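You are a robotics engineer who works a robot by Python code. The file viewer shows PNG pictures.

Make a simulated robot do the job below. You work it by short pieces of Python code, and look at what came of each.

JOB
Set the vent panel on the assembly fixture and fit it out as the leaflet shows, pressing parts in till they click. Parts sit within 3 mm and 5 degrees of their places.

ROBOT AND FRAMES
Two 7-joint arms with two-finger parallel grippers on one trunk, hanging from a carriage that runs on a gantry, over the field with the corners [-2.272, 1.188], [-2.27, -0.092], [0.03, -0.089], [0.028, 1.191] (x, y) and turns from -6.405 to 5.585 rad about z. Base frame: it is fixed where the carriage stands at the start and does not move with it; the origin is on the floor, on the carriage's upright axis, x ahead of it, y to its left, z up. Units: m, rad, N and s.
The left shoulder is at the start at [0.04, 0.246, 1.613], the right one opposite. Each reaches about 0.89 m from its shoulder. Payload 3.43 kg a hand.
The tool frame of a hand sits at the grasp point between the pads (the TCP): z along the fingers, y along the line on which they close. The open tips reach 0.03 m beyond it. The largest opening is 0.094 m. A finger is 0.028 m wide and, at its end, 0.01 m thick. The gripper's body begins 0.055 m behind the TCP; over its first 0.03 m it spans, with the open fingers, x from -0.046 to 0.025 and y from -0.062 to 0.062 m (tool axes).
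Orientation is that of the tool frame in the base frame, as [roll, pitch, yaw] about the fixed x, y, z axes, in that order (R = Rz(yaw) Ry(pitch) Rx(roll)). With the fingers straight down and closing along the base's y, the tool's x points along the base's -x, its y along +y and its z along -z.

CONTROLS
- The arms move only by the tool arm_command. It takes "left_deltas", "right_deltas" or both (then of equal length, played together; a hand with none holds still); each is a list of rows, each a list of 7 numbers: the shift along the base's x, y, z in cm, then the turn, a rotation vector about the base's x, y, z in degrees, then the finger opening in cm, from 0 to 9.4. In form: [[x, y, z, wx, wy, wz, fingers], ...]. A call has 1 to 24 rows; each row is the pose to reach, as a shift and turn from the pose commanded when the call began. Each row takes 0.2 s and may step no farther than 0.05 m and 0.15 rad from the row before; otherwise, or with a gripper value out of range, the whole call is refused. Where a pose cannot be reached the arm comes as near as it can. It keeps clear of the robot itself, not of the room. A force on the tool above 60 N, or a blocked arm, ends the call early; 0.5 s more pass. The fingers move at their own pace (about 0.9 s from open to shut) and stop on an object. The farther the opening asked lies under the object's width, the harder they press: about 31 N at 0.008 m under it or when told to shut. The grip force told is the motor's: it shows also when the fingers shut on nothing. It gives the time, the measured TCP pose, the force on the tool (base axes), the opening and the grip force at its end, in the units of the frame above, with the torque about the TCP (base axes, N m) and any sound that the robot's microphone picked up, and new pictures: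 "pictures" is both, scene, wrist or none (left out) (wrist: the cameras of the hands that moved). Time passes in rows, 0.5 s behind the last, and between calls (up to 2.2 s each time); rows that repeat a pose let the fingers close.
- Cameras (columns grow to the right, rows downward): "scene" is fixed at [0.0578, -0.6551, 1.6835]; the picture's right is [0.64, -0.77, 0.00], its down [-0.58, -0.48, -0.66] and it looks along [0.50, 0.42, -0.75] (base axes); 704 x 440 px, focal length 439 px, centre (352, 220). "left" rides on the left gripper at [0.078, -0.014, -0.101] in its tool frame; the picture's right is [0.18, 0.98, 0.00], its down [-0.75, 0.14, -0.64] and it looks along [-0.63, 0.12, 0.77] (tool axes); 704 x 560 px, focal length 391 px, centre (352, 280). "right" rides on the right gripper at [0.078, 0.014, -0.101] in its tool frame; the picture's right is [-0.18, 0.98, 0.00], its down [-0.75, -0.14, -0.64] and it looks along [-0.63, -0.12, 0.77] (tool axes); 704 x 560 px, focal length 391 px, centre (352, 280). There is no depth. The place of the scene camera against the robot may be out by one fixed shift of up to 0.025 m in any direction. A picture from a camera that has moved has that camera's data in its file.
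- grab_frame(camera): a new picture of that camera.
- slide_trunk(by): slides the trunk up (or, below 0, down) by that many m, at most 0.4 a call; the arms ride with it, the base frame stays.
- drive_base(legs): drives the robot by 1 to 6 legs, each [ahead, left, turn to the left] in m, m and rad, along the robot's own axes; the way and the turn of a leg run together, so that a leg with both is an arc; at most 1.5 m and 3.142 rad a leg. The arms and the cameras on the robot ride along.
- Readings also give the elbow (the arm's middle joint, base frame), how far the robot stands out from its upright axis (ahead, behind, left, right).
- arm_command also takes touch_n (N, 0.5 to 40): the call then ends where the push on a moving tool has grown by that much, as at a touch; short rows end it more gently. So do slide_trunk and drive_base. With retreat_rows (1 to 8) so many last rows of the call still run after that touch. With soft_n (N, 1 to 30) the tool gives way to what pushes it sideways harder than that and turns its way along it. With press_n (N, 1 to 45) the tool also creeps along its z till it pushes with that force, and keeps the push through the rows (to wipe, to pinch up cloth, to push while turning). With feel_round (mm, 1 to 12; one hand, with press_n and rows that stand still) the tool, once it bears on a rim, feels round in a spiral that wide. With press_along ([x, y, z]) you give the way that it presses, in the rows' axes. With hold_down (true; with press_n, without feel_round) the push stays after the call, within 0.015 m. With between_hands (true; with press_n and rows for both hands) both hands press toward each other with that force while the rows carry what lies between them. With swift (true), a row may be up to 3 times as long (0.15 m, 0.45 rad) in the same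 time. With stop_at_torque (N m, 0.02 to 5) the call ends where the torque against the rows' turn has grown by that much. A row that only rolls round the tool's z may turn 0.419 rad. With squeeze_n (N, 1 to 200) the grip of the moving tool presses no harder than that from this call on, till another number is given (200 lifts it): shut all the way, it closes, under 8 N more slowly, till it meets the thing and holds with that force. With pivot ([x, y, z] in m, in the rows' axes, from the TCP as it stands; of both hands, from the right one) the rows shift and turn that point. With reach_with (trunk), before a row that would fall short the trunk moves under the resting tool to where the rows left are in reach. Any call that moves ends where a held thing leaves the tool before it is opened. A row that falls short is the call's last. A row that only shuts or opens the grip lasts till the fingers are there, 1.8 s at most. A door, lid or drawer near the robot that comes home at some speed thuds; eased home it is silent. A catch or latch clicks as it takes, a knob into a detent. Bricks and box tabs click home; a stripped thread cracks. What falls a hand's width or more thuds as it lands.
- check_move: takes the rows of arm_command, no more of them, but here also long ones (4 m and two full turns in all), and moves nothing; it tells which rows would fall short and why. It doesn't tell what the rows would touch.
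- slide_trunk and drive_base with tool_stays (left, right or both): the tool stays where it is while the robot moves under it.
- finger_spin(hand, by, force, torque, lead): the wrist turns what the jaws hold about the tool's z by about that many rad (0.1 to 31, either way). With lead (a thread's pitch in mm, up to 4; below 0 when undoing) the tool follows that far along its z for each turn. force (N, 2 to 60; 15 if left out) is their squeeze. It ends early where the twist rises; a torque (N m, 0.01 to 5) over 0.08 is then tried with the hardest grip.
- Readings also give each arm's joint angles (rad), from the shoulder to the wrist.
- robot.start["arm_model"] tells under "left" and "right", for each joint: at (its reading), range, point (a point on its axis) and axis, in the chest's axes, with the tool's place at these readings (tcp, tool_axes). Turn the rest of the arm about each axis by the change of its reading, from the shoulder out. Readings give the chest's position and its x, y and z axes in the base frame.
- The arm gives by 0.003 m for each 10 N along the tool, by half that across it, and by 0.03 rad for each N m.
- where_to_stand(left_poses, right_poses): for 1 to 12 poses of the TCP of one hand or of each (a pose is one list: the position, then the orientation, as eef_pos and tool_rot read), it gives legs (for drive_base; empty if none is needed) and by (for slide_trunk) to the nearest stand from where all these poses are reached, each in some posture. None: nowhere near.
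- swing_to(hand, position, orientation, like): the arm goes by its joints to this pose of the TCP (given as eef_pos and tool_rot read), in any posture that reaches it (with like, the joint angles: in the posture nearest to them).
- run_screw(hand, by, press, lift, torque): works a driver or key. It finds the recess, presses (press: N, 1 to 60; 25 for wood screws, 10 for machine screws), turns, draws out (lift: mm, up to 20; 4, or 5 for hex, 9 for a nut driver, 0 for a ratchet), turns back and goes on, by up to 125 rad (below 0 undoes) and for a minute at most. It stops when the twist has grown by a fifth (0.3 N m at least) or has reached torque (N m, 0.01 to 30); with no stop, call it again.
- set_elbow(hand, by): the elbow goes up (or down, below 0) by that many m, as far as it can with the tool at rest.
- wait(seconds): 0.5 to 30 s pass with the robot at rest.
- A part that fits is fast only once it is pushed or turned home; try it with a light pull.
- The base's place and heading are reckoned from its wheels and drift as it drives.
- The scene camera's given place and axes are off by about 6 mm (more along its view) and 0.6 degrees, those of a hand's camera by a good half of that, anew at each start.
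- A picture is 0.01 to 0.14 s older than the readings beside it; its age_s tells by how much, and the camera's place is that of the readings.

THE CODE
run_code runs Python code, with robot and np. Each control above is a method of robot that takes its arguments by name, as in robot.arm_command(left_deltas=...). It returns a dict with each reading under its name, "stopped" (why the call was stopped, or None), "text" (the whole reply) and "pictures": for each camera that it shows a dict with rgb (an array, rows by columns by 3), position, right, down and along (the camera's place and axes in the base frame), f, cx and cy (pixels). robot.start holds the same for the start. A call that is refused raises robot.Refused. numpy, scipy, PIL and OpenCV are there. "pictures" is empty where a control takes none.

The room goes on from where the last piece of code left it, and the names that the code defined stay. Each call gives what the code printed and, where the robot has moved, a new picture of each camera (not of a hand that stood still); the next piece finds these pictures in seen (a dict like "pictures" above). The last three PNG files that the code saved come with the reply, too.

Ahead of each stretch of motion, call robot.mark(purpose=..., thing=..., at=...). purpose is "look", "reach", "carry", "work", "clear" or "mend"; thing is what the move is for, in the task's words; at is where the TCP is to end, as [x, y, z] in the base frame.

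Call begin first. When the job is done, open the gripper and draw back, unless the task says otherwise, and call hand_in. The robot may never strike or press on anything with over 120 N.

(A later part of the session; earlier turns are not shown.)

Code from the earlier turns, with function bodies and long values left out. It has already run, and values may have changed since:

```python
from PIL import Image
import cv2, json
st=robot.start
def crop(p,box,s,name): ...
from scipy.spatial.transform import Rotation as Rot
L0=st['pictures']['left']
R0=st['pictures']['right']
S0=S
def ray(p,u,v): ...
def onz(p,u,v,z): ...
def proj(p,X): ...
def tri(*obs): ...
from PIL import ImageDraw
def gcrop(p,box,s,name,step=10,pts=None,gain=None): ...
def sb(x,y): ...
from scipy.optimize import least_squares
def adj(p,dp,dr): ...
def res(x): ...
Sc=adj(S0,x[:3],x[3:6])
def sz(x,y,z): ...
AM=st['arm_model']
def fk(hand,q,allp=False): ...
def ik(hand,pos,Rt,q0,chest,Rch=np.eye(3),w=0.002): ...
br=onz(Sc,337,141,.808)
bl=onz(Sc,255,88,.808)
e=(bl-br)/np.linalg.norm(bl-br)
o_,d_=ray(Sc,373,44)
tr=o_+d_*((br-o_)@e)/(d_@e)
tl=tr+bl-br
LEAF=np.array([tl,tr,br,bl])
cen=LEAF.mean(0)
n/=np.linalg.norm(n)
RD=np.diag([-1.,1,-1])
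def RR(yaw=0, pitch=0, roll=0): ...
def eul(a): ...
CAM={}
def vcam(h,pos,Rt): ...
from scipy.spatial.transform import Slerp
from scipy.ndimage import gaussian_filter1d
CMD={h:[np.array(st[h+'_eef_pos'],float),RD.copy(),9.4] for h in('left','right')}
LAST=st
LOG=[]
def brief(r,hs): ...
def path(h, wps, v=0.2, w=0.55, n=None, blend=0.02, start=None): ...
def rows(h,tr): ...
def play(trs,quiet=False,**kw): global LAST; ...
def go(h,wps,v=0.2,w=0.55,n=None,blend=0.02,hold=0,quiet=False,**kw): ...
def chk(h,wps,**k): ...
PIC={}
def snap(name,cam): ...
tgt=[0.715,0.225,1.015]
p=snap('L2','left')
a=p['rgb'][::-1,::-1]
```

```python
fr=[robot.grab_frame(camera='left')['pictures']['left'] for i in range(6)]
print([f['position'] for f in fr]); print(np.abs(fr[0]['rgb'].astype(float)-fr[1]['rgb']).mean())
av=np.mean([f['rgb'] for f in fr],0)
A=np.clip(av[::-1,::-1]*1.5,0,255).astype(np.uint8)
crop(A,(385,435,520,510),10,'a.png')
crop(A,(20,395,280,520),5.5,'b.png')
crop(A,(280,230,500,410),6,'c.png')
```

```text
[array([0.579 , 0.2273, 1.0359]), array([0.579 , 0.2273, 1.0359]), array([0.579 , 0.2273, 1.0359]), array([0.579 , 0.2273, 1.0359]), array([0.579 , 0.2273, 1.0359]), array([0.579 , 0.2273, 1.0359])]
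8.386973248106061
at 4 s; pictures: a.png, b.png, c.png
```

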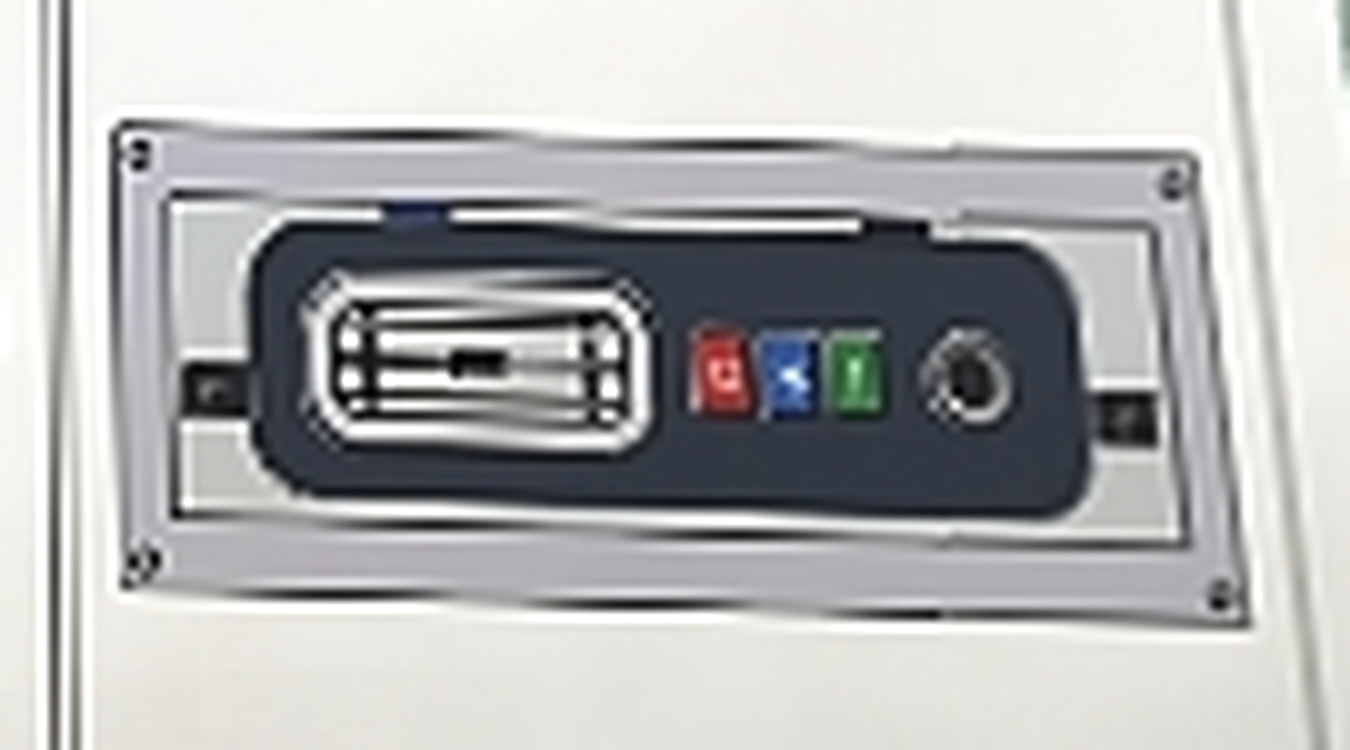

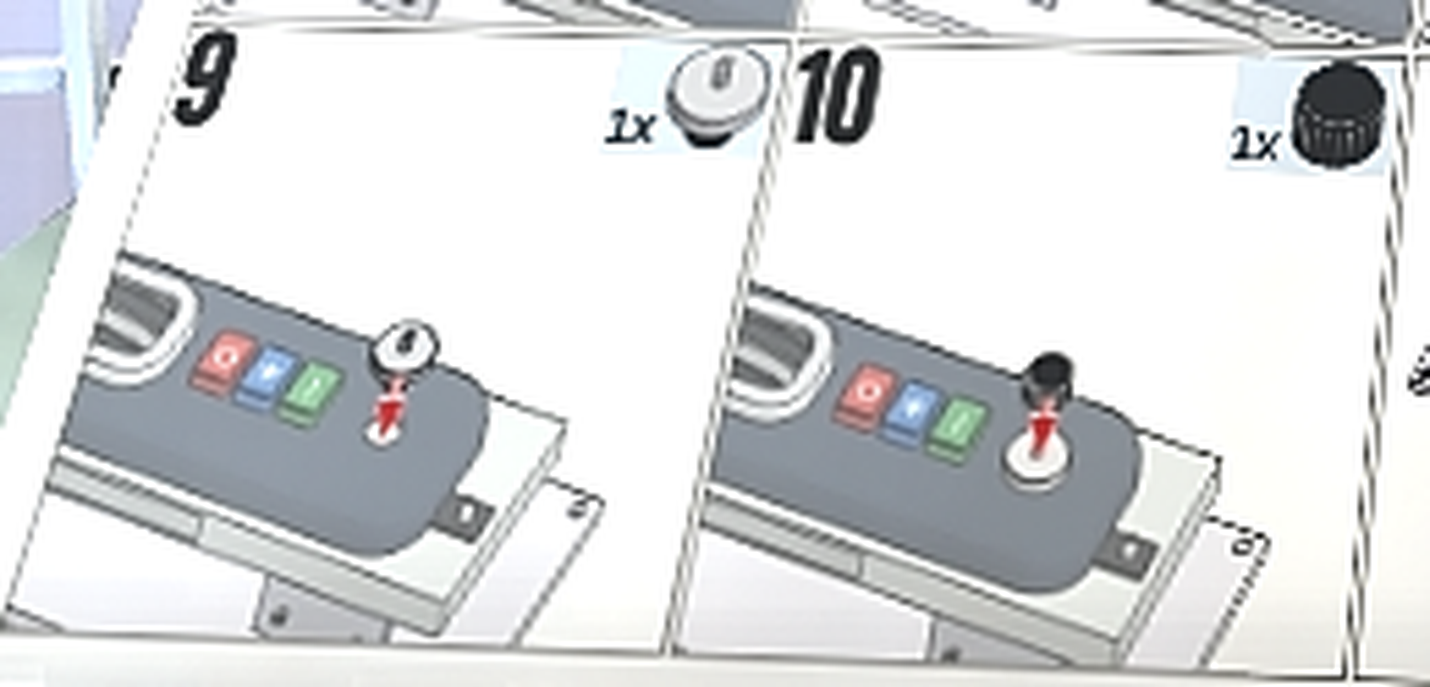

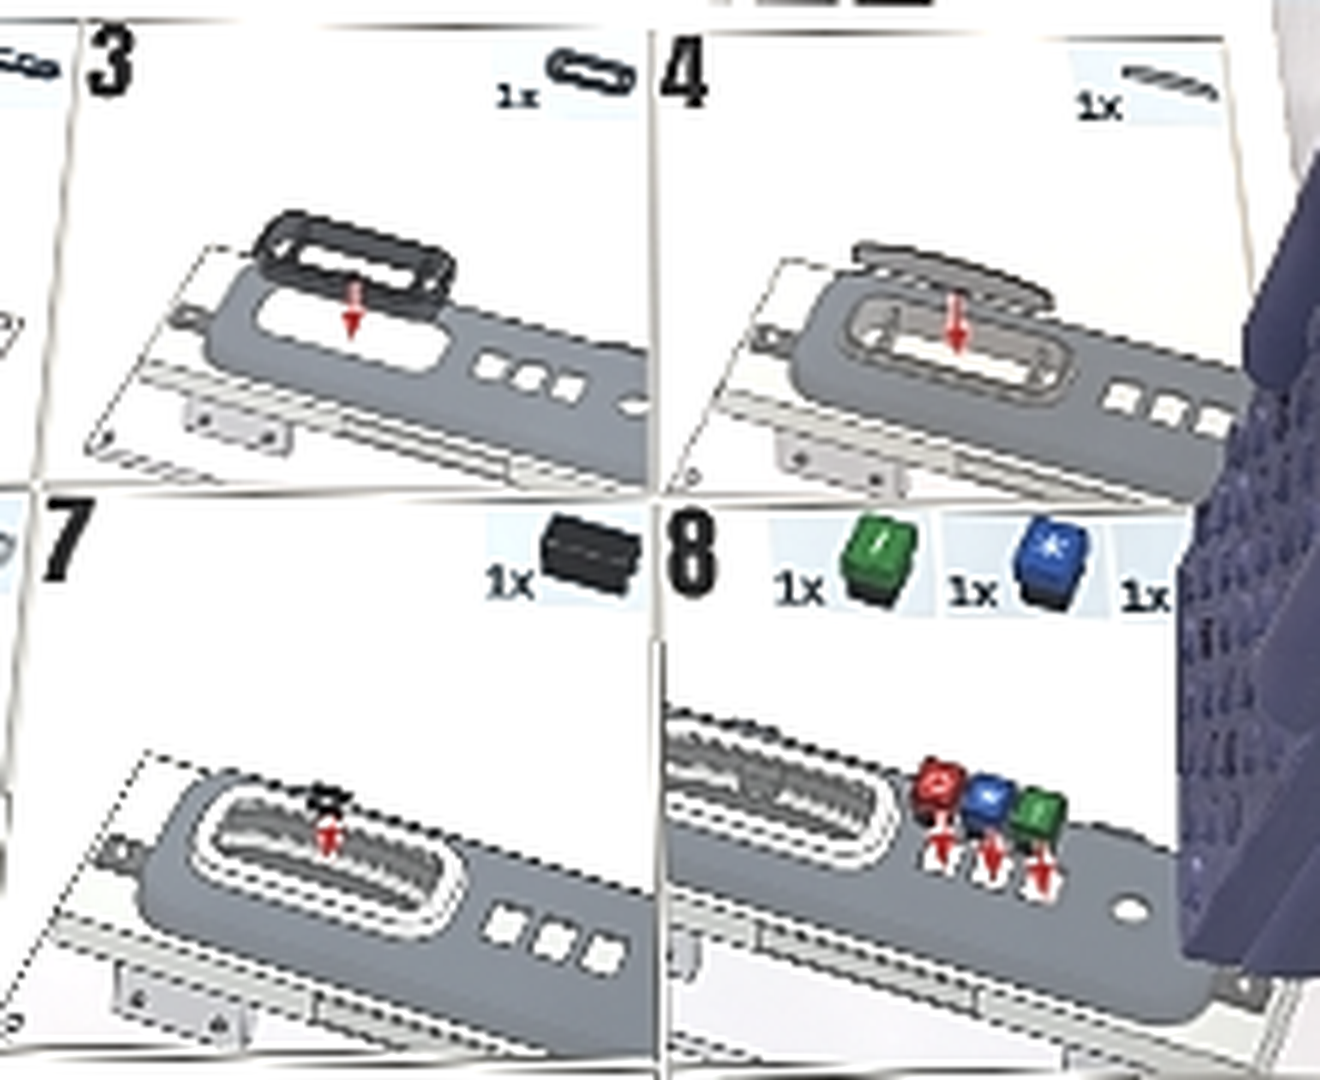

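```python
A=np.clip(av[::-1,::-1]*1.3,0,255).astype(np.uint8)
crop(A,(50,305,290,405),6,'a.png')
gcrop(PIC['L1'],(0,0,340,260),4,'b.png',20,gain=0.7)
gcrop(PIC['L1'],(370,0,590,150),6,'c.png',20)
```

```text
at 4 s; pictures: a.png, b.png, c.png
```

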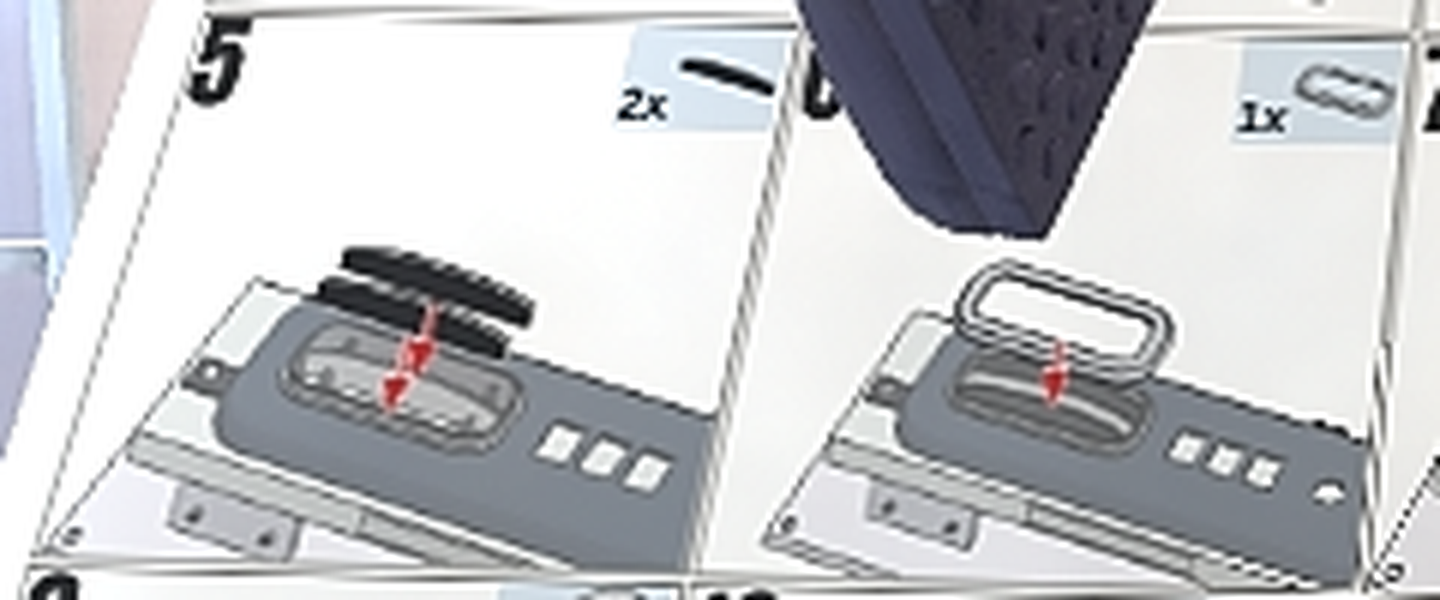

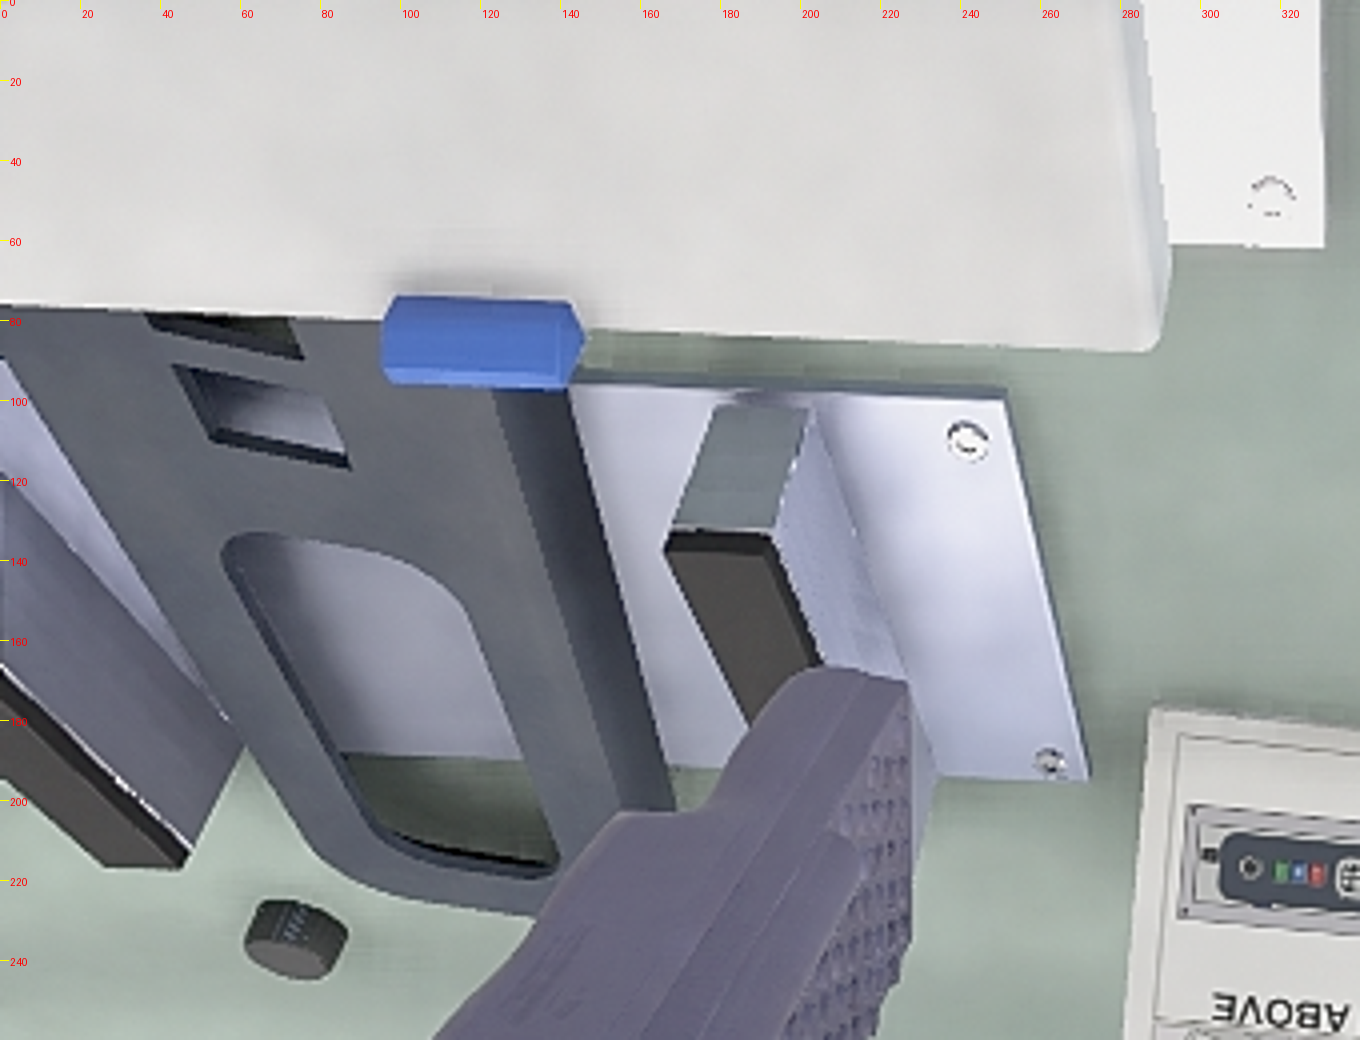

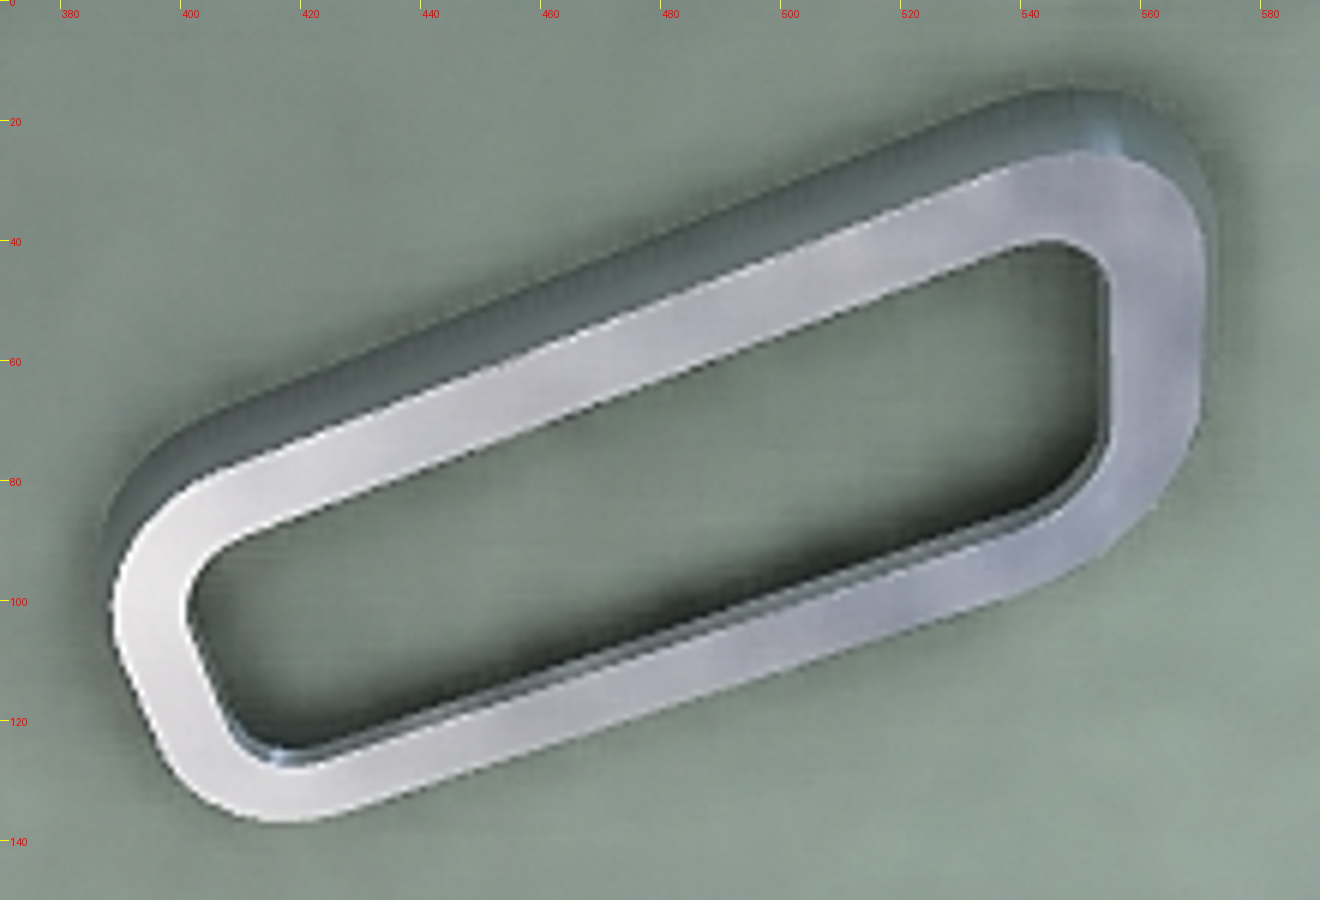

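```python
CMD['left']=[np.array(LAST['left_eef_pos']),eul(LAST['left_tool_rot']),9.4]
for n,p,h in(('L0',L0,'left'),('R0',R0,'right')):
    PIC[n]=dict(p,cam=h,meas=(np.array(st[h+'_eef_pos']),eul(st[h+'_tool_rot'])),q=st[h+'_joint angles'])
PIC['S']=dict(S0,cam='scene')
sfr=[robot.grab_frame(camera='scene')['pictures']['scene']['rgb'] for i in range(5)];PIC['S']['rgb']=np.mean(sfr,0).astype(np.uint8)
def intool(p):
    t,Rt=p['meas'];return Rt.T@(p['position']-t),Rt.T@p['right'],Rt.T@p['along']
for n in('L0','L1','L2','R0'):print(n,*intool(PIC[n]))
CAL={'scene':np.zeros(6),'left':np.zeros(6),'right':np.zeros(6)};PN={}
def cal(n,C=None,N=None):
    p=PIC[n];c=(C or CAL)[p['cam']];e=(N if N is not None else PN).get(n,np.zeros(6))
    Rt=np.eye(3) if p['cam']=='scene' else p['meas'][1]
    return adj(p,Rt@c[:3]+e[:3],Rt@c[3:]+e[3:])
def s4(x,y):return('S',240+x/4,110+y/4)
PTS={'topFL':[('L0',405,291),s4(178,140)],'baseNR':[('R0',316.7,264),s4(580,735)],'boltL':[('L0',383.5,163),('R0',651,247)],
'boltR':[('R0',375,285.7),s4(520,601),('L0',27,97)],'topNR':[('R0',337,318),s4(585,597)],'red':[('L0',41,301),s4(875,387)],
'rb1':[('L0',337.5,291.5),s4(338,205),('L1',242,110)],'rb2':[('L0',325.7,345.3),('L1',262.5,190.3)],'sr1':[('R0',285.5,269),s4(652,778)],'sr2':[('R0',307.5,328),s4(770,645)],
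'boltR2':[('R0',411.7,281),('L0',83,107),s4(453,562)],'rc1':[('L0',346,286),('L1',251,100.5)],
'h1a':[('L0',238,276),('L1',81,99.5)],'h1b':[('L0',234.5,286.5),('L1',88,117.3),s4(477,268)],'h1c':[('L1',52.3,110.3),s4(502,290)],'knob':[('L1',71.8,238.5),s4(863,210)]}
def ba(show=True):
    names=sorted({o[0] for v in PTS.values() for o in v if PIC[o[0]]['cam']!='scene'});keys=list(PTS)
    X0=np.array([tri(*[(cal(n),u,v) for n,u,v in PTS[k]])[0] for k in keys])
    def un(x):
        C={'scene':x[:6],'left':x[6:12],'right':x[12:18]};N={n:x[18+6*i:24+6*i] for i,n in enumerate(names)}
        return C,N,x[18+6*len(names):].reshape(-1,3)
    alln={o[0] for v in PTS.values() for o in v}
    def f(x):
        C,N,X=un(x);cs={n:cal(n,C,N) for n in alln};r=[]
        for k,Xi in zip(keys,X):
            for n,u,v in PTS[k]:r+=list((proj(cs[n],Xi)-[u,v])/0.5)
        r+=list(x[:3]/.015)+list(x[3:6]/.007)
        for i in(6,12):r+=list(x[i:i+3]/.0025)+list(x[i+3:i+6]/.004)
        for n in names:r+=list(N[n][:3]/.0006)+list(N[n][3:]/.001)
        r+=list(EXTRA(C,dict(zip(keys,X))))
        return np.array(r)
    o=least_squares(f,np.r_[CAL['scene'],CAL['left'],CAL['right'],np.zeros(6*len(names)),X0.ravel()],x_scale=0.001,loss='soft_l1',f_scale=2)
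    C,N,X=un(o.x);CAL.update(C);PN.update(N);XP.update(dict(zip(keys,X)))
    sd=np.sqrt(np.diag(np.linalg.inv(o.jac.T@o.jac)))
    print(CAL,'\nsd',sd[6:18],'cost',o.cost)
    if show:
        for i,k in enumerate(keys):print(k,XP[k],sd[18+6*len(names)+3*i:][:3],[(n,np.round(proj(cal(n),XP[k])-[u,v],1).tolist()) for n,u,v in PTS[k]])
XP={};EXTRA=lambda C,X:[]
ba()
```

```text
L0 [ 0.0771 -0.0168 -0.0999] [ 0.1835  0.983  -0.001 ] [-0.6304  0.1183  0.7672]
L1 [ 0.0782 -0.0166 -0.1005] [ 0.1863  0.9825 -0.0044] [-0.6289  0.1226  0.7677]
L2 [ 0.078  -0.017  -0.0998] [ 0.1837  0.983  -0.0004] [-0.6301  0.118   0.7676]
R0 [ 0.0776  0.0145 -0.1019] [-0.1819  0.9833 -0.0032] [-0.6302 -0.1141  0.768 ]
{'scene': array([-0.0017, -0.0042, -0.0115, -0.0028,  0.0025, -0.0017]), 'left': array([ 0.0004,  0.0024, -0.0009, -0.0002, -0.0002, -0.0039]), 'right': array([-0.0011, -0.0021,  0.0009,  0.0015,  0.0005,  0.0048])} 
sd [0.002  0.0025 0.002  0.0034 0.0035 0.0033 0.0023 0.0024 0.0022 0.0038 0.0036 0.0038] cost 7.3897704749043465
topFL [0.6705 0.0999 0.8866] [0.0043 0.0032 0.0053] [('L0', [-0.0, 0.0]), ('S', [-0.0, 0.1])]
baseNR [ 0.5109 -0.3772  0.8068] [0.0032 0.0031 0.0048] [('R0', [-0.1, -0.1]), ('S', [0.1, -0.2])]
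boltL [0.5473 0.0478 0.8295] [0.0031 0.003  0.0054] [('L0', [0.1, -0.1]), ('R0', [-0.1, 0.1])]
boltR [ 0.5479 -0.3026  0.8276] [0.0026 0.0028 0.0037] [('R0', [0.1, 0.4]), ('S', [-0.2, 0.7]), ('L0', [0.0, -0.0])]
topNR [ 0.5402 -0.3525  0.8868] [0.0033 0.0029 0.0041] [('R0', [-0.0, -0.0]), ('S', [0.0, -0.0])]
red [ 0.8326 -0.3733  0.8277] [0.0042 0.0034 0.0039] [('L0', [-0.0, 0.1]), ('S', [-0.1, 0.2])]
rb1 [0.7562 0.0325 0.8064] [0.0032 0.0027 0.0037] [('L0', [0.2, -0.2]), ('S', [-0.0, 0.3]), ('L1', [-0.1, 0.3])]
rb2 [0.8753 0.0326 0.8066] [0.0046 0.0029 0.0043] [('L0', [0.0, -0.2]), ('L1', [-0.0, 0.2])]
sr1 [ 0.5161 -0.4239  0.8011] [0.0032 0.0034 0.0049] [('R0', [0.1, 0.2]), ('S', [-0.1, 0.4])]
sr2 [ 0.6365 -0.4244  0.8021] [0.004  0.0035 0.005 ] [('R0', [-0.2, -0.3]), ('S', [0.1, -0.5])]
boltR2 [ 0.5477 -0.2525  0.8274] [0.0026 0.0026 0.0037] [('R0', [0.0, -0.4]), ('L0', [-0.1, 0.1]), ('S', [0.2, -0.4])]
rc1 [0.7469 0.043  0.8031] [0.0033 0.0028 0.0039] [('L0', [-0.0, 0.0]), ('L1', [0.0, -0.0])]
h1a [ 0.7291 -0.1021  0.8351] [0.0026 0.0028 0.0034] [('L0', [-0.0, 0.1]), ('L1', [0.0, -0.1])]
h1b [ 0.7483 -0.1066  0.8351] [0.0027 0.0027 0.0032] [('L0', [-0.0, 0.1]), ('L1', [0.0, -0.2]), ('S', [0.1, -0.3])]
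h1c [ 0.7408 -0.1347  0.8368] [0.0029 0.0028 0.0033] [('L1', [0.0, -0.1]), ('S', [0.1, -0.2])]
knob [ 0.9888 -0.2721  0.8179] [0.0044 0.0035 0.0039] [('L1', [0.0, 0.0]), ('S', [-0.0, 0.1])]
at 4 s; pictures: none, as the robot has not moved
```

```python
def ortho(p,c,z,size,ppm=4,yaw=0,gain=1.,step=10,name=None,lines=None,Rf=None,scale=1.):
    # top view: picture up = local +x, picture left = local +y; size (sx,sy) mm ; ticks in local mm
    if isinstance(p,str):p=cal(p)
    H,W=int(size[0]*ppm),int(size[1]*ppm)
    lx=(H/2-(np.arange(H)+.5))/ppm/1000;ly=(W/2-(np.arange(W)+.5))/ppm/1000
    Rz=Rot.from_euler('z',yaw,degrees=True).as_matrix() if Rf is None else Rf
    X=np.array([c[0],c[1],z])+lx[:,None,None]*Rz[:,0]+ly[None,:,None]*Rz[:,1]
    uv=(proj(p,X)-.5).astype(np.float32)
    a=(255*np.clip(scale*p['rgb']/255.,0,1)**gain).astype(np.uint8)
    im=Image.fromarray(cv2.remap(a,uv[...,0],uv[...,1],cv2.INTER_CUBIC));d=ImageDraw.Draw(im,'RGBA')
    for k in range(-int(size[0]/2/step),int(size[0]/2/step)+1):
        Y=H/2-k*step*ppm;d.line([(0,Y),(W,Y)],fill=(255,255,0,110 if k==0 else 40));d.text((2,Y-10),str(k*step),fill=(255,0,0))
    for k in range(-int(size[1]/2/step),int(size[1]/2/step)+1):
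        Xx=W/2-k*step*ppm;d.line([(Xx,0),(Xx,H)],fill=(255,255,0,110 if k==0 else 40));d.text((Xx+2,2),str(k*step),fill=(255,0,0))
    for ln in lines or []:
        d.line([(W/2-y*ppm,H/2-x*ppm) for x,y in ln],fill=(255,0,255,200))
    if name:im.save(name)
    return im
def hcat(ims,name,vert=False):
    if vert:
        o=Image.new('RGB',(max(i.width for i in ims),sum(i.height+4 for i in ims)));y=0
        for i in ims:o.paste(i,(0,y));y+=i.height+4
    else:
        o=Image.new('RGB',(sum(i.width+4 for i in ims),max(i.height for i in ims)));x=0
        for i in ims:o.paste(i,(x,0));x+=i.width+4
    o.save(name)
hcat([ortho(n,(0.78,-0.13),.835,(480,200),2.3,-14,.6,20) for n in('L1','L0','S')],'a.png')
ortho('L0',(.53,.33),.838,(180,180),5,0,.6,10,'b.png')
ortho('L1',(.73,.25),.81,(160,200),5,0,1,10,'c.png')
```

```text
at 4 s; pictures: a.png, b.png, c.png
```

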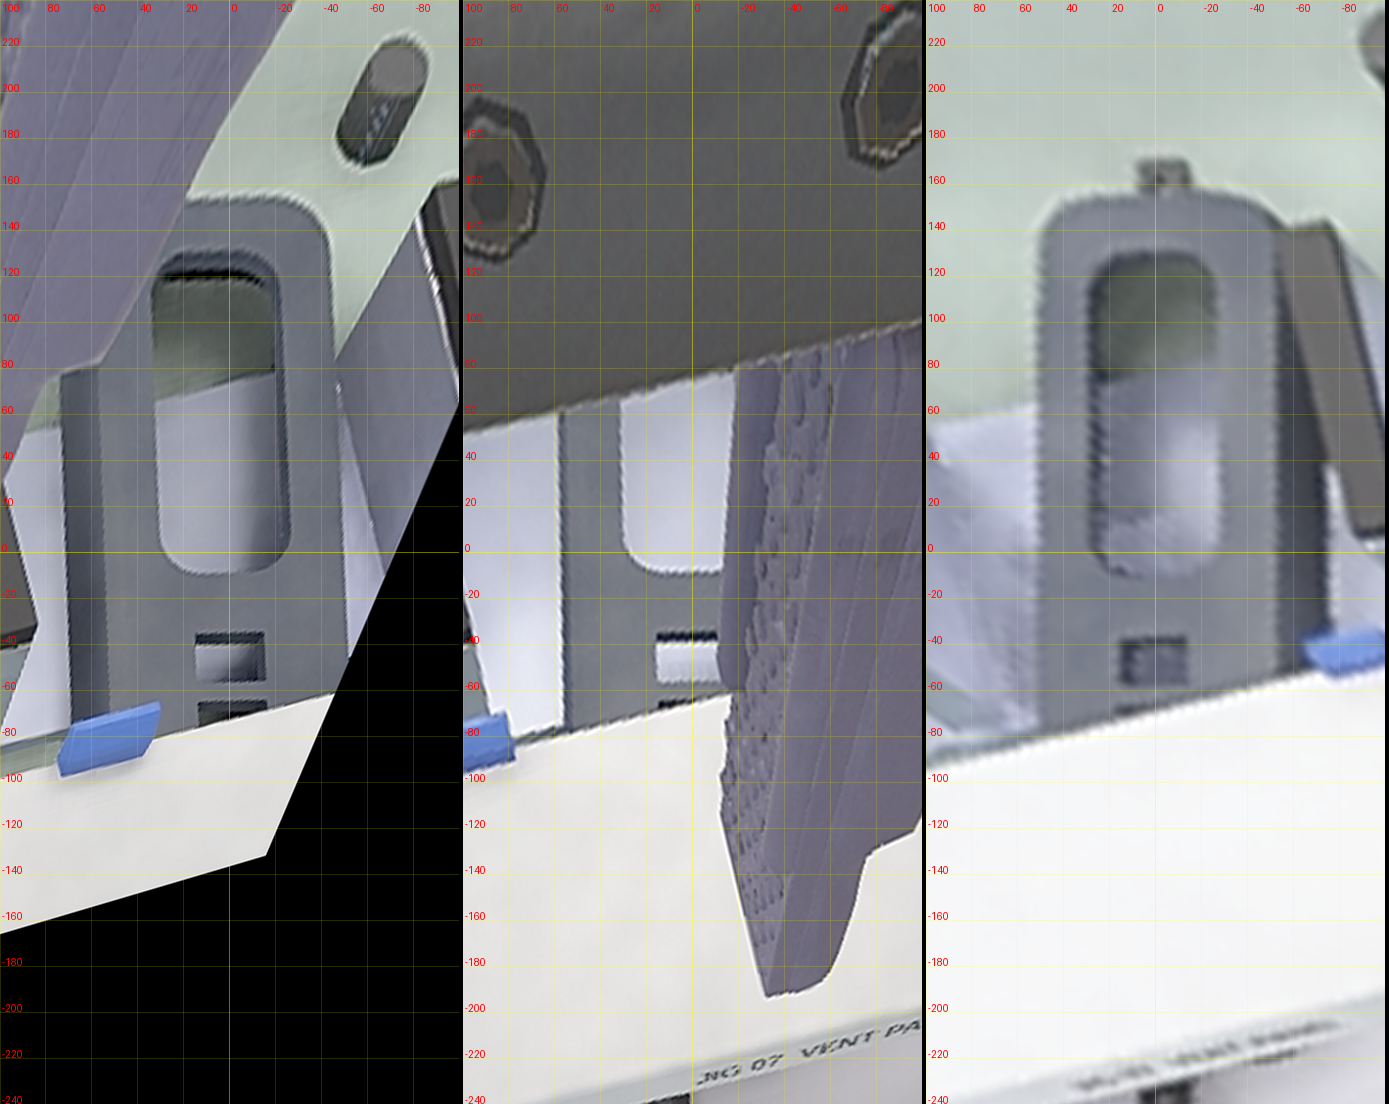

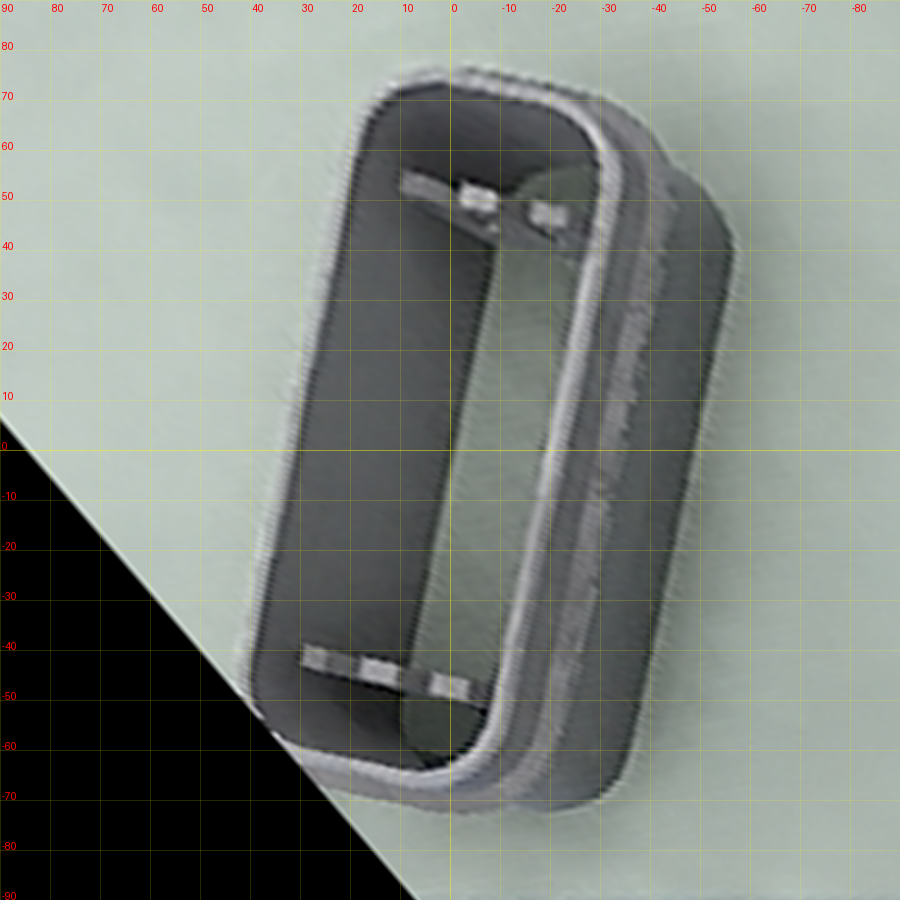

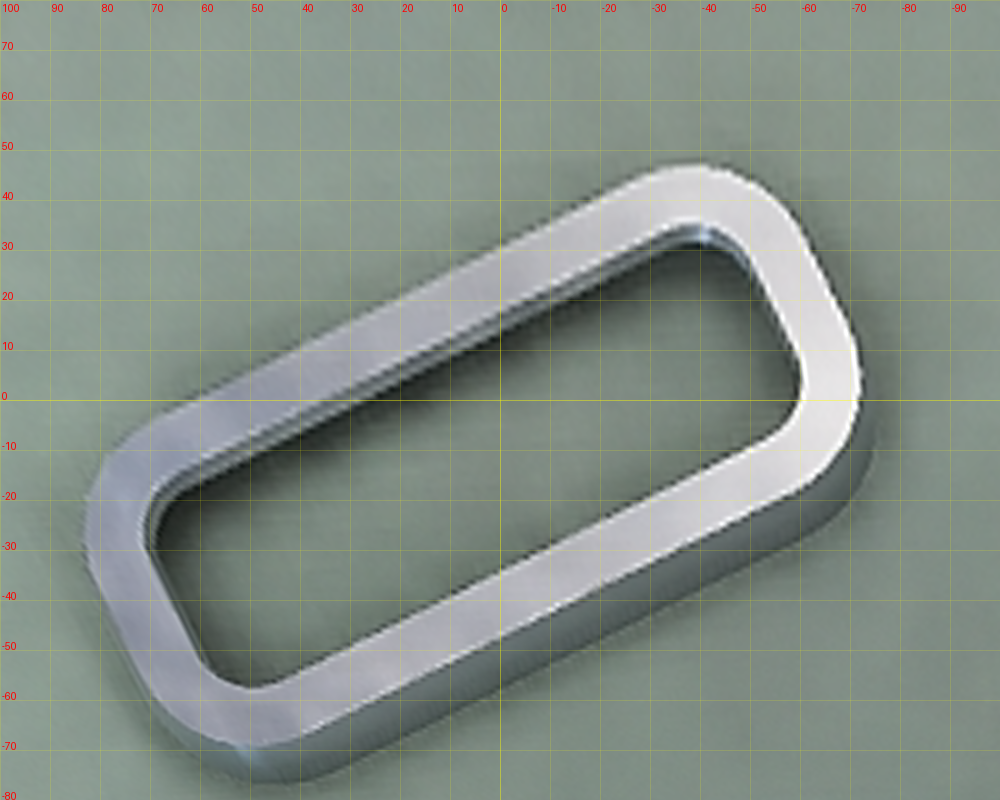

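```python
poses={'pgrip':([.812,-.095,.845],RR(-13)),'pout':([.95,-.125,.90],RR(-13,12)),'pup':([.945,-.125,1.0],RR(-13,12)),'pabove':([.563,-.075,.97],RR(90)),'pset':([.563,-.075,.927],RR(90)),
'hous':([.535,.335,.85],RR(-11)),'vent90':([.603,-.035,.945],RR(90)),'vent90hi':([.603,-.035,1.02],RR(90)),'vent-90':([.603,-.035,.945],RR(-90)),'slat':([.56,-.5,.85],RR(90)),'slat-':([.56,-.5,.85],RR(-90)),'bez':([.72,.256,.832],RR(117)),'bez-':([.72,.256,.832],RR(-63)),
'slider':([.76,-.507,.835],RR(0)),'red':([.83,-.373,.845],RR(0)),'green':([.48,-.557,.845],RR(0)),'dial':([.683,-.62,.84],RR(0)),'knob':([.989,-.272,.835],RR(-10,15)),'btn':([.603,-.17,.95],RR(0)),'btnhi':([.603,-.17,1.02],RR(0)),'dialp':([.603,-.26,.95],RR(0))}
q0=np.array(st['right_joint angles'])
for th,z in((60,1.25),(60,1.35),(50,1.25)):
    print(th,z);Rch=Rot.from_euler('z',th,degrees=True).as_matrix();ch=np.array([.028,-.087,z])
    for k,(p,R_) in poses.items():
        q,e=ik('right',p,R_,np.array([0.3,0.6,0.,1.4,0,-1.4,0]),ch,Rch);el=Rch@fk('right',q,True)[2][3]+ch
        print('  %-9s'%k,q.round(2),'%.3f'%e,el.round(2))
for n in('knob','pout'):
    print(robot.where_to_stand(right_poses=[list(poses[k][0])+list(Rot.from_matrix(poses[k][1]).as_euler('xyz')) for k in ('pgrip','pset','hous','slat','bez','btn',n)])['text'])
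```

```text
60 1.25
  pgrip     [ 0.33  0.44  0.73  1.28  0.33 -1.83  0.13] 0.000 [ 0.46 -0.15  0.98]
  pout      [ 0.66  0.72  0.64  0.75  0.15 -1.49  0.21] 0.000 [ 0.55 -0.15  1.07]
  pup       [ 0.69  0.77  0.57  0.94  0.21 -1.73  0.16] 0.000 [ 0.56 -0.15  1.09]
  pabove    [-0.16 -0.14  0.71  2.46  0.   -1.96 -1.25] 0.069 [ 0.22 -0.19  0.91]
  pset      [-0.16 -0.14  0.71  2.38  0.   -1.96 -1.25] 0.048 [ 0.22 -0.19  0.91]
  hous      [ 0.64  0.01 -0.19  1.13  0.54 -1.8   0.85] 0.000 [0.37 0.02 1.  ]
  vent90    [-0.04 -0.03  0.66  2.26  0.   -1.96 -1.18] 0.058 [ 0.27 -0.17  0.91]
  vent90hi  [-0.02 -0.02  0.66  2.4   0.   -1.96 -1.18] 0.095 [ 0.28 -0.17  0.91]
  vent-90   [-0.04 -0.03  0.66  2.26  0.   -1.96  1.96] 0.058 [ 0.27 -0.17  0.91]
  slat      [-0.05  0.18  1.89  1.79 -0.02 -1.96 -2.39] 0.005 [ 0.33 -0.24  0.92]
  slat-     [-0.06  0.18  1.87  1.79  0.02 -1.96  0.73] 0.005 [ 0.32 -0.25  0.92]
  bez       [ 0.83  0.27  0.24  0.71 -0.52 -1.57 -0.83] 0.000 [0.47 0.   1.05]
  bez-      [ 0.88  0.16  0.16  0.65  0.65 -1.54  1.27] 0.000 [0.45 0.04 1.06]
  slider    [-0.05  0.68  1.66  1.03 -0.04 -1.71 -0.55] 0.000 [ 0.46 -0.31  1.01]
  red       [ 0.15  0.68  1.32  1.04  0.03 -1.73 -0.36] 0.000 [ 0.49 -0.25  1.01]
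  green     [-0.09  0.16  2.1   1.78  0.   -1.96 -1.05] 0.003 [ 0.31 -0.26  0.92]
  dial      [-0.26  0.7   1.97  0.95 -0.1  -1.69 -0.73] 0.000 [ 0.43 -0.36  1.02]
  knob      [ 0.7   1.    0.77  0.18 -0.   -1.02  0.05] 0.016 [ 0.58 -0.22  1.14]
  btn       [-0.07 -0.12  1.03  2.36  0.   -1.96  0.02] 0.060 [ 0.25 -0.18  0.91]
  btnhi     [-0.05 -0.09  1.03  2.46  0.   -1.96  0.02] 0.095 [ 0.26 -0.18  0.91]
  dialp     [-0.03 -0.1   1.29  2.33  0.   -1.96 -0.24] 0.061 [ 0.26 -0.17  0.91]
60 1.35
  pgrip     [ 0.36  0.39  0.8   1.02  0.22 -1.55  0.18] 0.000 [ 0.46 -0.14  1.07]
  pout      [ 0.81  0.81  0.52  0.21  0.01 -1.09  0.35] 0.001 [ 0.57 -0.15  1.22]
  pup       [ 0.63  0.71  0.65  0.8   0.16 -1.51  0.2 ] 0.000 [ 0.55 -0.15  1.17]
  pabove    [-0.15 -0.13  0.72  2.24  0.   -1.96 -1.25] 0.021 [ 0.23 -0.19  1.01]
  pset      [-0.12 -0.13  0.73  2.13 -0.03 -1.95 -1.24] 0.000 [ 0.23 -0.18  1.01]
  hous      [ 0.65 -0.08 -0.03  0.84  0.49 -1.48  0.82] 0.000 [0.35 0.04 1.1 ]
  vent90    [-0.02 -0.02  0.66  2.03 -0.   -1.96 -1.18] 0.009 [ 0.28 -0.17  1.01]
  vent90hi  [-0.04 -0.03  0.66  2.21 -0.   -1.96 -1.18] 0.046 [ 0.27 -0.17  1.01]
  vent-90   [-0.03 -0.01  0.65  2.03  0.02 -1.96  1.95] 0.009 [ 0.28 -0.17  1.01]
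  slat      [ 0.01  0.22  2.11  1.5  -0.84 -1.74 -1.79] 0.000 [ 0.34 -0.24  1.03]
  slat-     [-0.12  0.15  1.7   1.53  0.64 -1.73  0.28] 0.000 [ 0.31 -0.25  1.02]
  bez       [ 0.97  0.25  0.16  0.19 -0.02 -1.16 -1.27] 0.006 [0.48 0.03 1.19]
  bez-      [ 0.97  0.24  0.17  0.19  0.02 -1.16  1.83] 0.006 [0.48 0.03 1.19]
  slider    [-0.09  0.73  1.66  0.66 -0.16 -1.39 -0.43] 0.000 [ 0.46 -0.32  1.12]
  red       [ 0.15  0.72  1.32  0.69 -0.09 -1.42 -0.25] 0.000 [ 0.5  -0.26  1.12]
  green     [-0.06  0.13  2.14  1.56 -0.15 -1.7  -0.94] 0.000 [ 0.3  -0.24  1.02]
  dial      [-0.34  0.77  1.98  0.52 -0.2  -1.34 -0.62] 0.000 [ 0.44 -0.38  1.14]
  knob      [ 0.54  0.89  0.9   0.18 -0.   -0.8   0.06] 0.048 [ 0.56 -0.21  1.19]
  btn       [-0.06 -0.1   1.02  2.12  0.01 -1.96  0.01] 0.011 [ 0.25 -0.18  1.01]
  btnhi     [-0.07 -0.12  1.03  2.29  0.   -1.96  0.02] 0.046 [ 0.25 -0.18  1.01]
  dialp     [-0.03 -0.08  1.29  2.09  0.01 -1.96 -0.24] 0.012 [ 0.26 -0.18  1.01]
50 1.25
  pgrip     [ 0.51  0.38  0.49  1.14  0.29 -1.78  0.21] 0.000 [ 0.46 -0.17  0.99]
  pout      [ 0.97  0.64  0.32  0.46  0.08 -1.36  0.32] 0.000 [ 0.55 -0.17  1.12]
  pup       [ 0.96  0.65  0.3   0.74  0.16 -1.64  0.25] 0.000 [ 0.55 -0.17  1.12]
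  pabove    [-0.1  -0.05  0.46  2.37  0.   -1.96 -1.16] 0.070 [ 0.24 -0.22  0.91]
  pset      [-0.1  -0.05  0.46  2.28  0.   -1.96 -1.16] 0.049 [ 0.24 -0.22  0.91]
  hous      [ 0.8  -0.17 -0.23  0.85  0.48 -1.67  0.87] 0.000 [0.36 0.03 1.04]
  vent90    [ 0.05  0.02  0.41  2.14 -0.   -1.96 -1.11] 0.056 [ 0.29 -0.19  0.91]
  vent90hi  [ 0.08  0.03  0.41  2.28 -0.   -1.96 -1.11] 0.093 [ 0.3  -0.19  0.92]
  vent-90   [ 0.05  0.02  0.41  2.14  0.   -1.96  2.03] 0.056 [ 0.29 -0.19  0.91]
  slat      [-0.    0.14  1.61  1.84 -0.01 -1.96 -2.3 ] 0.007 [ 0.3  -0.27  0.92]
  slat-     [-0.01  0.14  1.6   1.84  0.02 -1.96  0.83] 0.007 [ 0.3  -0.27  0.92]
  bez       [ 1.14  0.09  0.03  0.19 -0.02 -1.32 -1.24] 0.004 [0.47 0.01 1.14]
  bez-      [ 1.14  0.08  0.05  0.19  0.03 -1.32  1.85] 0.004 [0.47 0.01 1.14]
  slider    [ 0.14  0.65  1.35  1.06 -0.05 -1.72 -0.47] 0.000 [ 0.44 -0.33  1.  ]
  red       [ 0.35  0.64  1.01  0.99  0.01 -1.71 -0.27] 0.000 [ 0.48 -0.28  1.02]
  green     [-0.03  0.11  1.84  1.87  0.   -1.96 -0.96] 0.006 [ 0.28 -0.27  0.92]
  dial      [-0.04  0.68  1.66  1.04 -0.11 -1.72 -0.65] 0.000 [ 0.42 -0.38  1.01]
  knob      [ 0.91  0.83  0.49  0.18 -0.   -0.98  0.12] 0.027 [ 0.56 -0.24  1.14]
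  btn       [-0.05 -0.05  0.75  2.29  0.   -1.96  0.12] 0.061 [ 0.25 -0.21  0.91]
  btnhi     [-0.04 -0.03  0.75  2.42  0.   -1.96  0.12] 0.095 [ 0.26 -0.21  0.91]
  dialp     [-0.04 -0.06  1.    2.29  0.   -1.96 -0.13] 0.061 [ 0.25 -0.22  0.91]
legs: None
by: None
legs: [[0.0296, -0.0004, 0.0], [0.0, 0.0, 1.047]]
by: -0.5
at 4 s; pictures: scene
```

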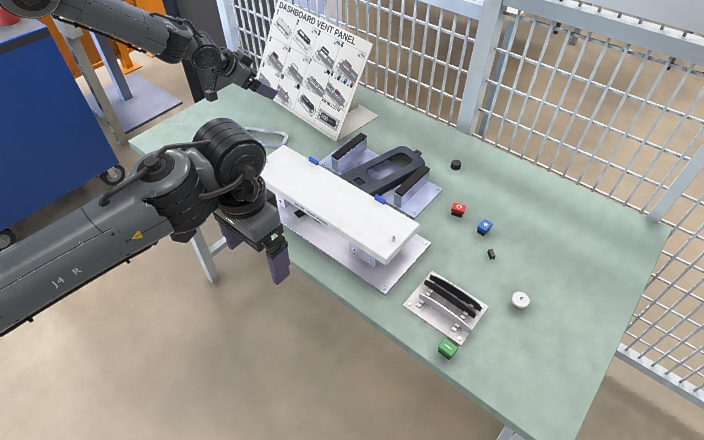

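```python
for th,z in((70,1.15),):
    print(th,z);Rch=Rot.from_euler('z',th,degrees=True).as_matrix();ch=np.array([.028,-.087,z])
    for k,(p,R_) in poses.items():
        q,e=ik('right',p,R_,np.array([0.,2.0,-1.57,1.4,0,0.9,0]),ch,Rch);el=Rch@fk('right',q,True)[2][3]+ch
        print('  %-9s'%k,q.round(2),'%.3f'%e,el.round(2))
for th in (65,):
  Rch=Rot.from_euler('z',th,degrees=True).as_matrix()
  for k,(p,R_) in poses.items():
    ok=[z for z in np.arange(1.1,1.62,.02) if ik('right',p,R_,np.array([0.3,0.4,0.8,1.4,0,-1.4,0]),np.array([.028,-.087,z]),Rch)[1]<.001]
    print(th,k,(round(min(ok),2),round(max(ok),2)) if ok else None)
```

```text
70 1.15
  pgrip     [ 0.33  1.82 -0.84  1.37 -1.12  0.33  2.75] 0.000 [ 0.59 -0.25  1.21]
  pout      [ 1.58  1.33 -1.44  0.27 -1.41 -0.21  1.92] 0.000 [ 0.61 -0.14  1.15]
  pup       [-0.4   2.07 -0.47  0.86 -0.97  0.75  2.63] 0.000 [ 0.59 -0.16  1.28]
  pabove    [ 0.44  2.52 -0.82  2.44 -0.82  0.41  1.66] 0.000 [ 0.45 -0.29  1.4 ]
  pset      [ 0.23  2.52 -0.89  2.44 -0.6   0.29  1.69] 0.000 [ 0.46 -0.25  1.41]
  hous      [ 1.57  0.2  -2.52  0.34 -1.42  1.03  2.95] 0.076 [0.43 0.17 1.12]
  vent90    [ 0.1   2.52 -0.74  2.29 -0.57  0.41  1.73] 0.000 [ 0.47 -0.21  1.41]
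  vent90hi  [ 0.34  2.52 -0.63  2.26 -0.88  0.59  1.65] 0.000 [ 0.45 -0.27  1.41]
  vent-90   [ 0.1   2.52 -0.74  2.29 -0.57  0.41 -1.41] 0.000 [ 0.47 -0.21  1.41]
  slat      [ 0.55  2.45 -2.33  1.82 -0.01  0.46  0.66] 0.000 [ 0.44 -0.35  1.35]
  slat-     [-0.06  2.01 -2.44  1.77  0.88  0.32 -2.06] 0.000 [ 0.56 -0.26  1.28]
  bez       [-1.1   2.52  0.12  1.2  -0.52  0.71  1.45] 0.000 [0.55 0.04 1.25]
  bez-      [-1.1   2.52  0.12  1.2  -0.51  0.71 -1.69] 0.000 [0.55 0.04 1.25]
  slider    [ 1.05  2.13 -2.1   1.   -0.78  0.71  1.89] 0.000 [ 0.51 -0.37  1.21]
  red       [ 0.73  1.98 -1.72  1.06 -0.81  0.69  2.13] 0.000 [ 0.55 -0.31  1.23]
  green     [ 0.65  2.52 -2.52  1.8  -0.04  0.46  2.06] 0.014 [ 0.41 -0.38  1.34]
  dial      [ 1.24  2.25 -2.34  0.81 -0.82  0.81  1.6 ] 0.000 [ 0.47 -0.41  1.19]
  knob      [ 1.01  1.34 -2.29  0.11 -0.55  0.99  2.57] 0.000 [ 0.6  -0.17  1.08]
  btn       [ 0.71  2.52 -1.18  2.31 -0.97  0.35  2.84] 0.000 [ 0.43 -0.36  1.35]
  btnhi     [ 0.91  2.52 -0.97  2.27 -1.33  0.5   2.77] 0.000 [ 0.41 -0.39  1.32]
  dialp     [ 1.16  2.52 -1.34  2.16 -1.42  0.27  2.49] 0.015 [ 0.4  -0.43  1.26]
65 pgrip (np.float64(1.22), np.float64(1.46))
65 pout (np.float64(1.1), np.float64(1.36))
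65 pup (np.float64(1.12), np.float64(1.46))
65 pabove (np.float64(1.4), np.float64(1.6))
65 pset (np.float64(1.36), np.float64(1.6))
65 hous (np.float64(1.2), np.float64(1.46))
65 vent90 (np.float64(1.38), np.float64(1.6))
65 vent90hi (np.float64(1.46), np.float64(1.6))
65 vent-90 (np.float64(1.38), np.float64(1.6))
65 slat (np.float64(1.26), np.float64(1.56))
65 slat- (np.float64(1.26), np.float64(1.56))
65 bez (np.float64(1.14), np.float64(1.36))
65 bez- (np.float64(1.14), np.float64(1.36))
65 slider (np.float64(1.14), np.float64(1.38))
65 red (np.float64(1.16), np.float64(1.38))
65 green (np.float64(1.26), np.float64(1.56))
65 dial (np.float64(1.12), np.float64(1.34))
65 knob (np.float64(1.1), np.float64(1.18))
65 btn (np.float64(1.38), np.float64(1.6))
65 btnhi (np.float64(1.46), np.float64(1.6))
65 dialp (np.float64(1.38), np.float64(1.6))
at 4 s; pictures: none, as the robot has not moved
```

```python
print(LAST['chest position'],LAST['robot x, y, heading'])
TH=65;Rch=Rot.from_euler('z',TH,degrees=True).as_matrix()
key=np.array([[.585,.078,.89],[.605,-.035,.92],[.585,-.34,.89],[.665,-.02,.9],[.535,.335,.838]])
LO=([0.46,0.12,1.02],RR(-35,22,-5))
print(vcam('left',*LO)['position'],proj(vcam('left',*LO),key).round().tolist())
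for th,z in((0,1.61),(30,1.61),(65,1.61),(65,1.40)):
    print(th,z,ik('left',*LO,np.array(LAST['left_joint angles']),np.array([.028*th/65,-.087*th/65,z]),Rot.from_euler('z',th,degrees=True).as_matrix()))
RO=([0.53,-0.22,1.135],RR(-7))
key=np.array([[.585,.078,.89],[.585,-.34,.89],[.665,-.235,.9],[.56,-.5,.82],[.48,-.557,.83],[.76,-.507,.82],[.683,-.62,.82]])
print(proj(vcam('right',*RO),key).round().tolist())
chk('left',[LO]);chk('right',[RO])
```

```text
[0.0, 0.0007, 1.6137] [-0.0019, 0.0026, 0.003]
[0.3642 0.1749 1.0833] [[394.0, 207.0], [290.0, 283.0], [90.0, 304.0], [339.0, 287.0], [879.0, -120.0]]
0 1.61 (array([ 0.0984,  0.2634, -0.4425,  1.456 , -0.583 , -0.9507,  0.3478]), np.float64(4.313491009982471e-05))
30 1.61 (array([ 0.4338, -0.0368, -0.772 ,  1.0002, -0.6373, -0.8542,  0.1484]), np.float64(3.948274251172392e-05))
65 1.61 (array([ 0.5997, -0.3514, -1.2674,  0.6826, -0.6221, -0.5478,  0.0686]), np.float64(0.0476601168474553))
65 1.4 (array([ 1.1652, -0.3514, -1.5332,  1.0495, -1.0893, -0.2553,  0.9803]), np.float64(0.01771459039323793))
[[750.0, 27.0], [248.0, 182.0], [377.0, 228.0], [123.0, 175.0], [19.0, 124.0], [210.0, 300.0], [108.0, 279.0]]
every row is in reach
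right hand would fall short: row 3, 4, 5, 6, 7, 8, 9 (row 3: the arm would meet the robot's body; short by 0.036 m and 0.017 rad; another posture of the arm reaches the last pose; with reach_with the robot looks for a place from which the rows are in reach)
at 4 s; pictures: scene
```

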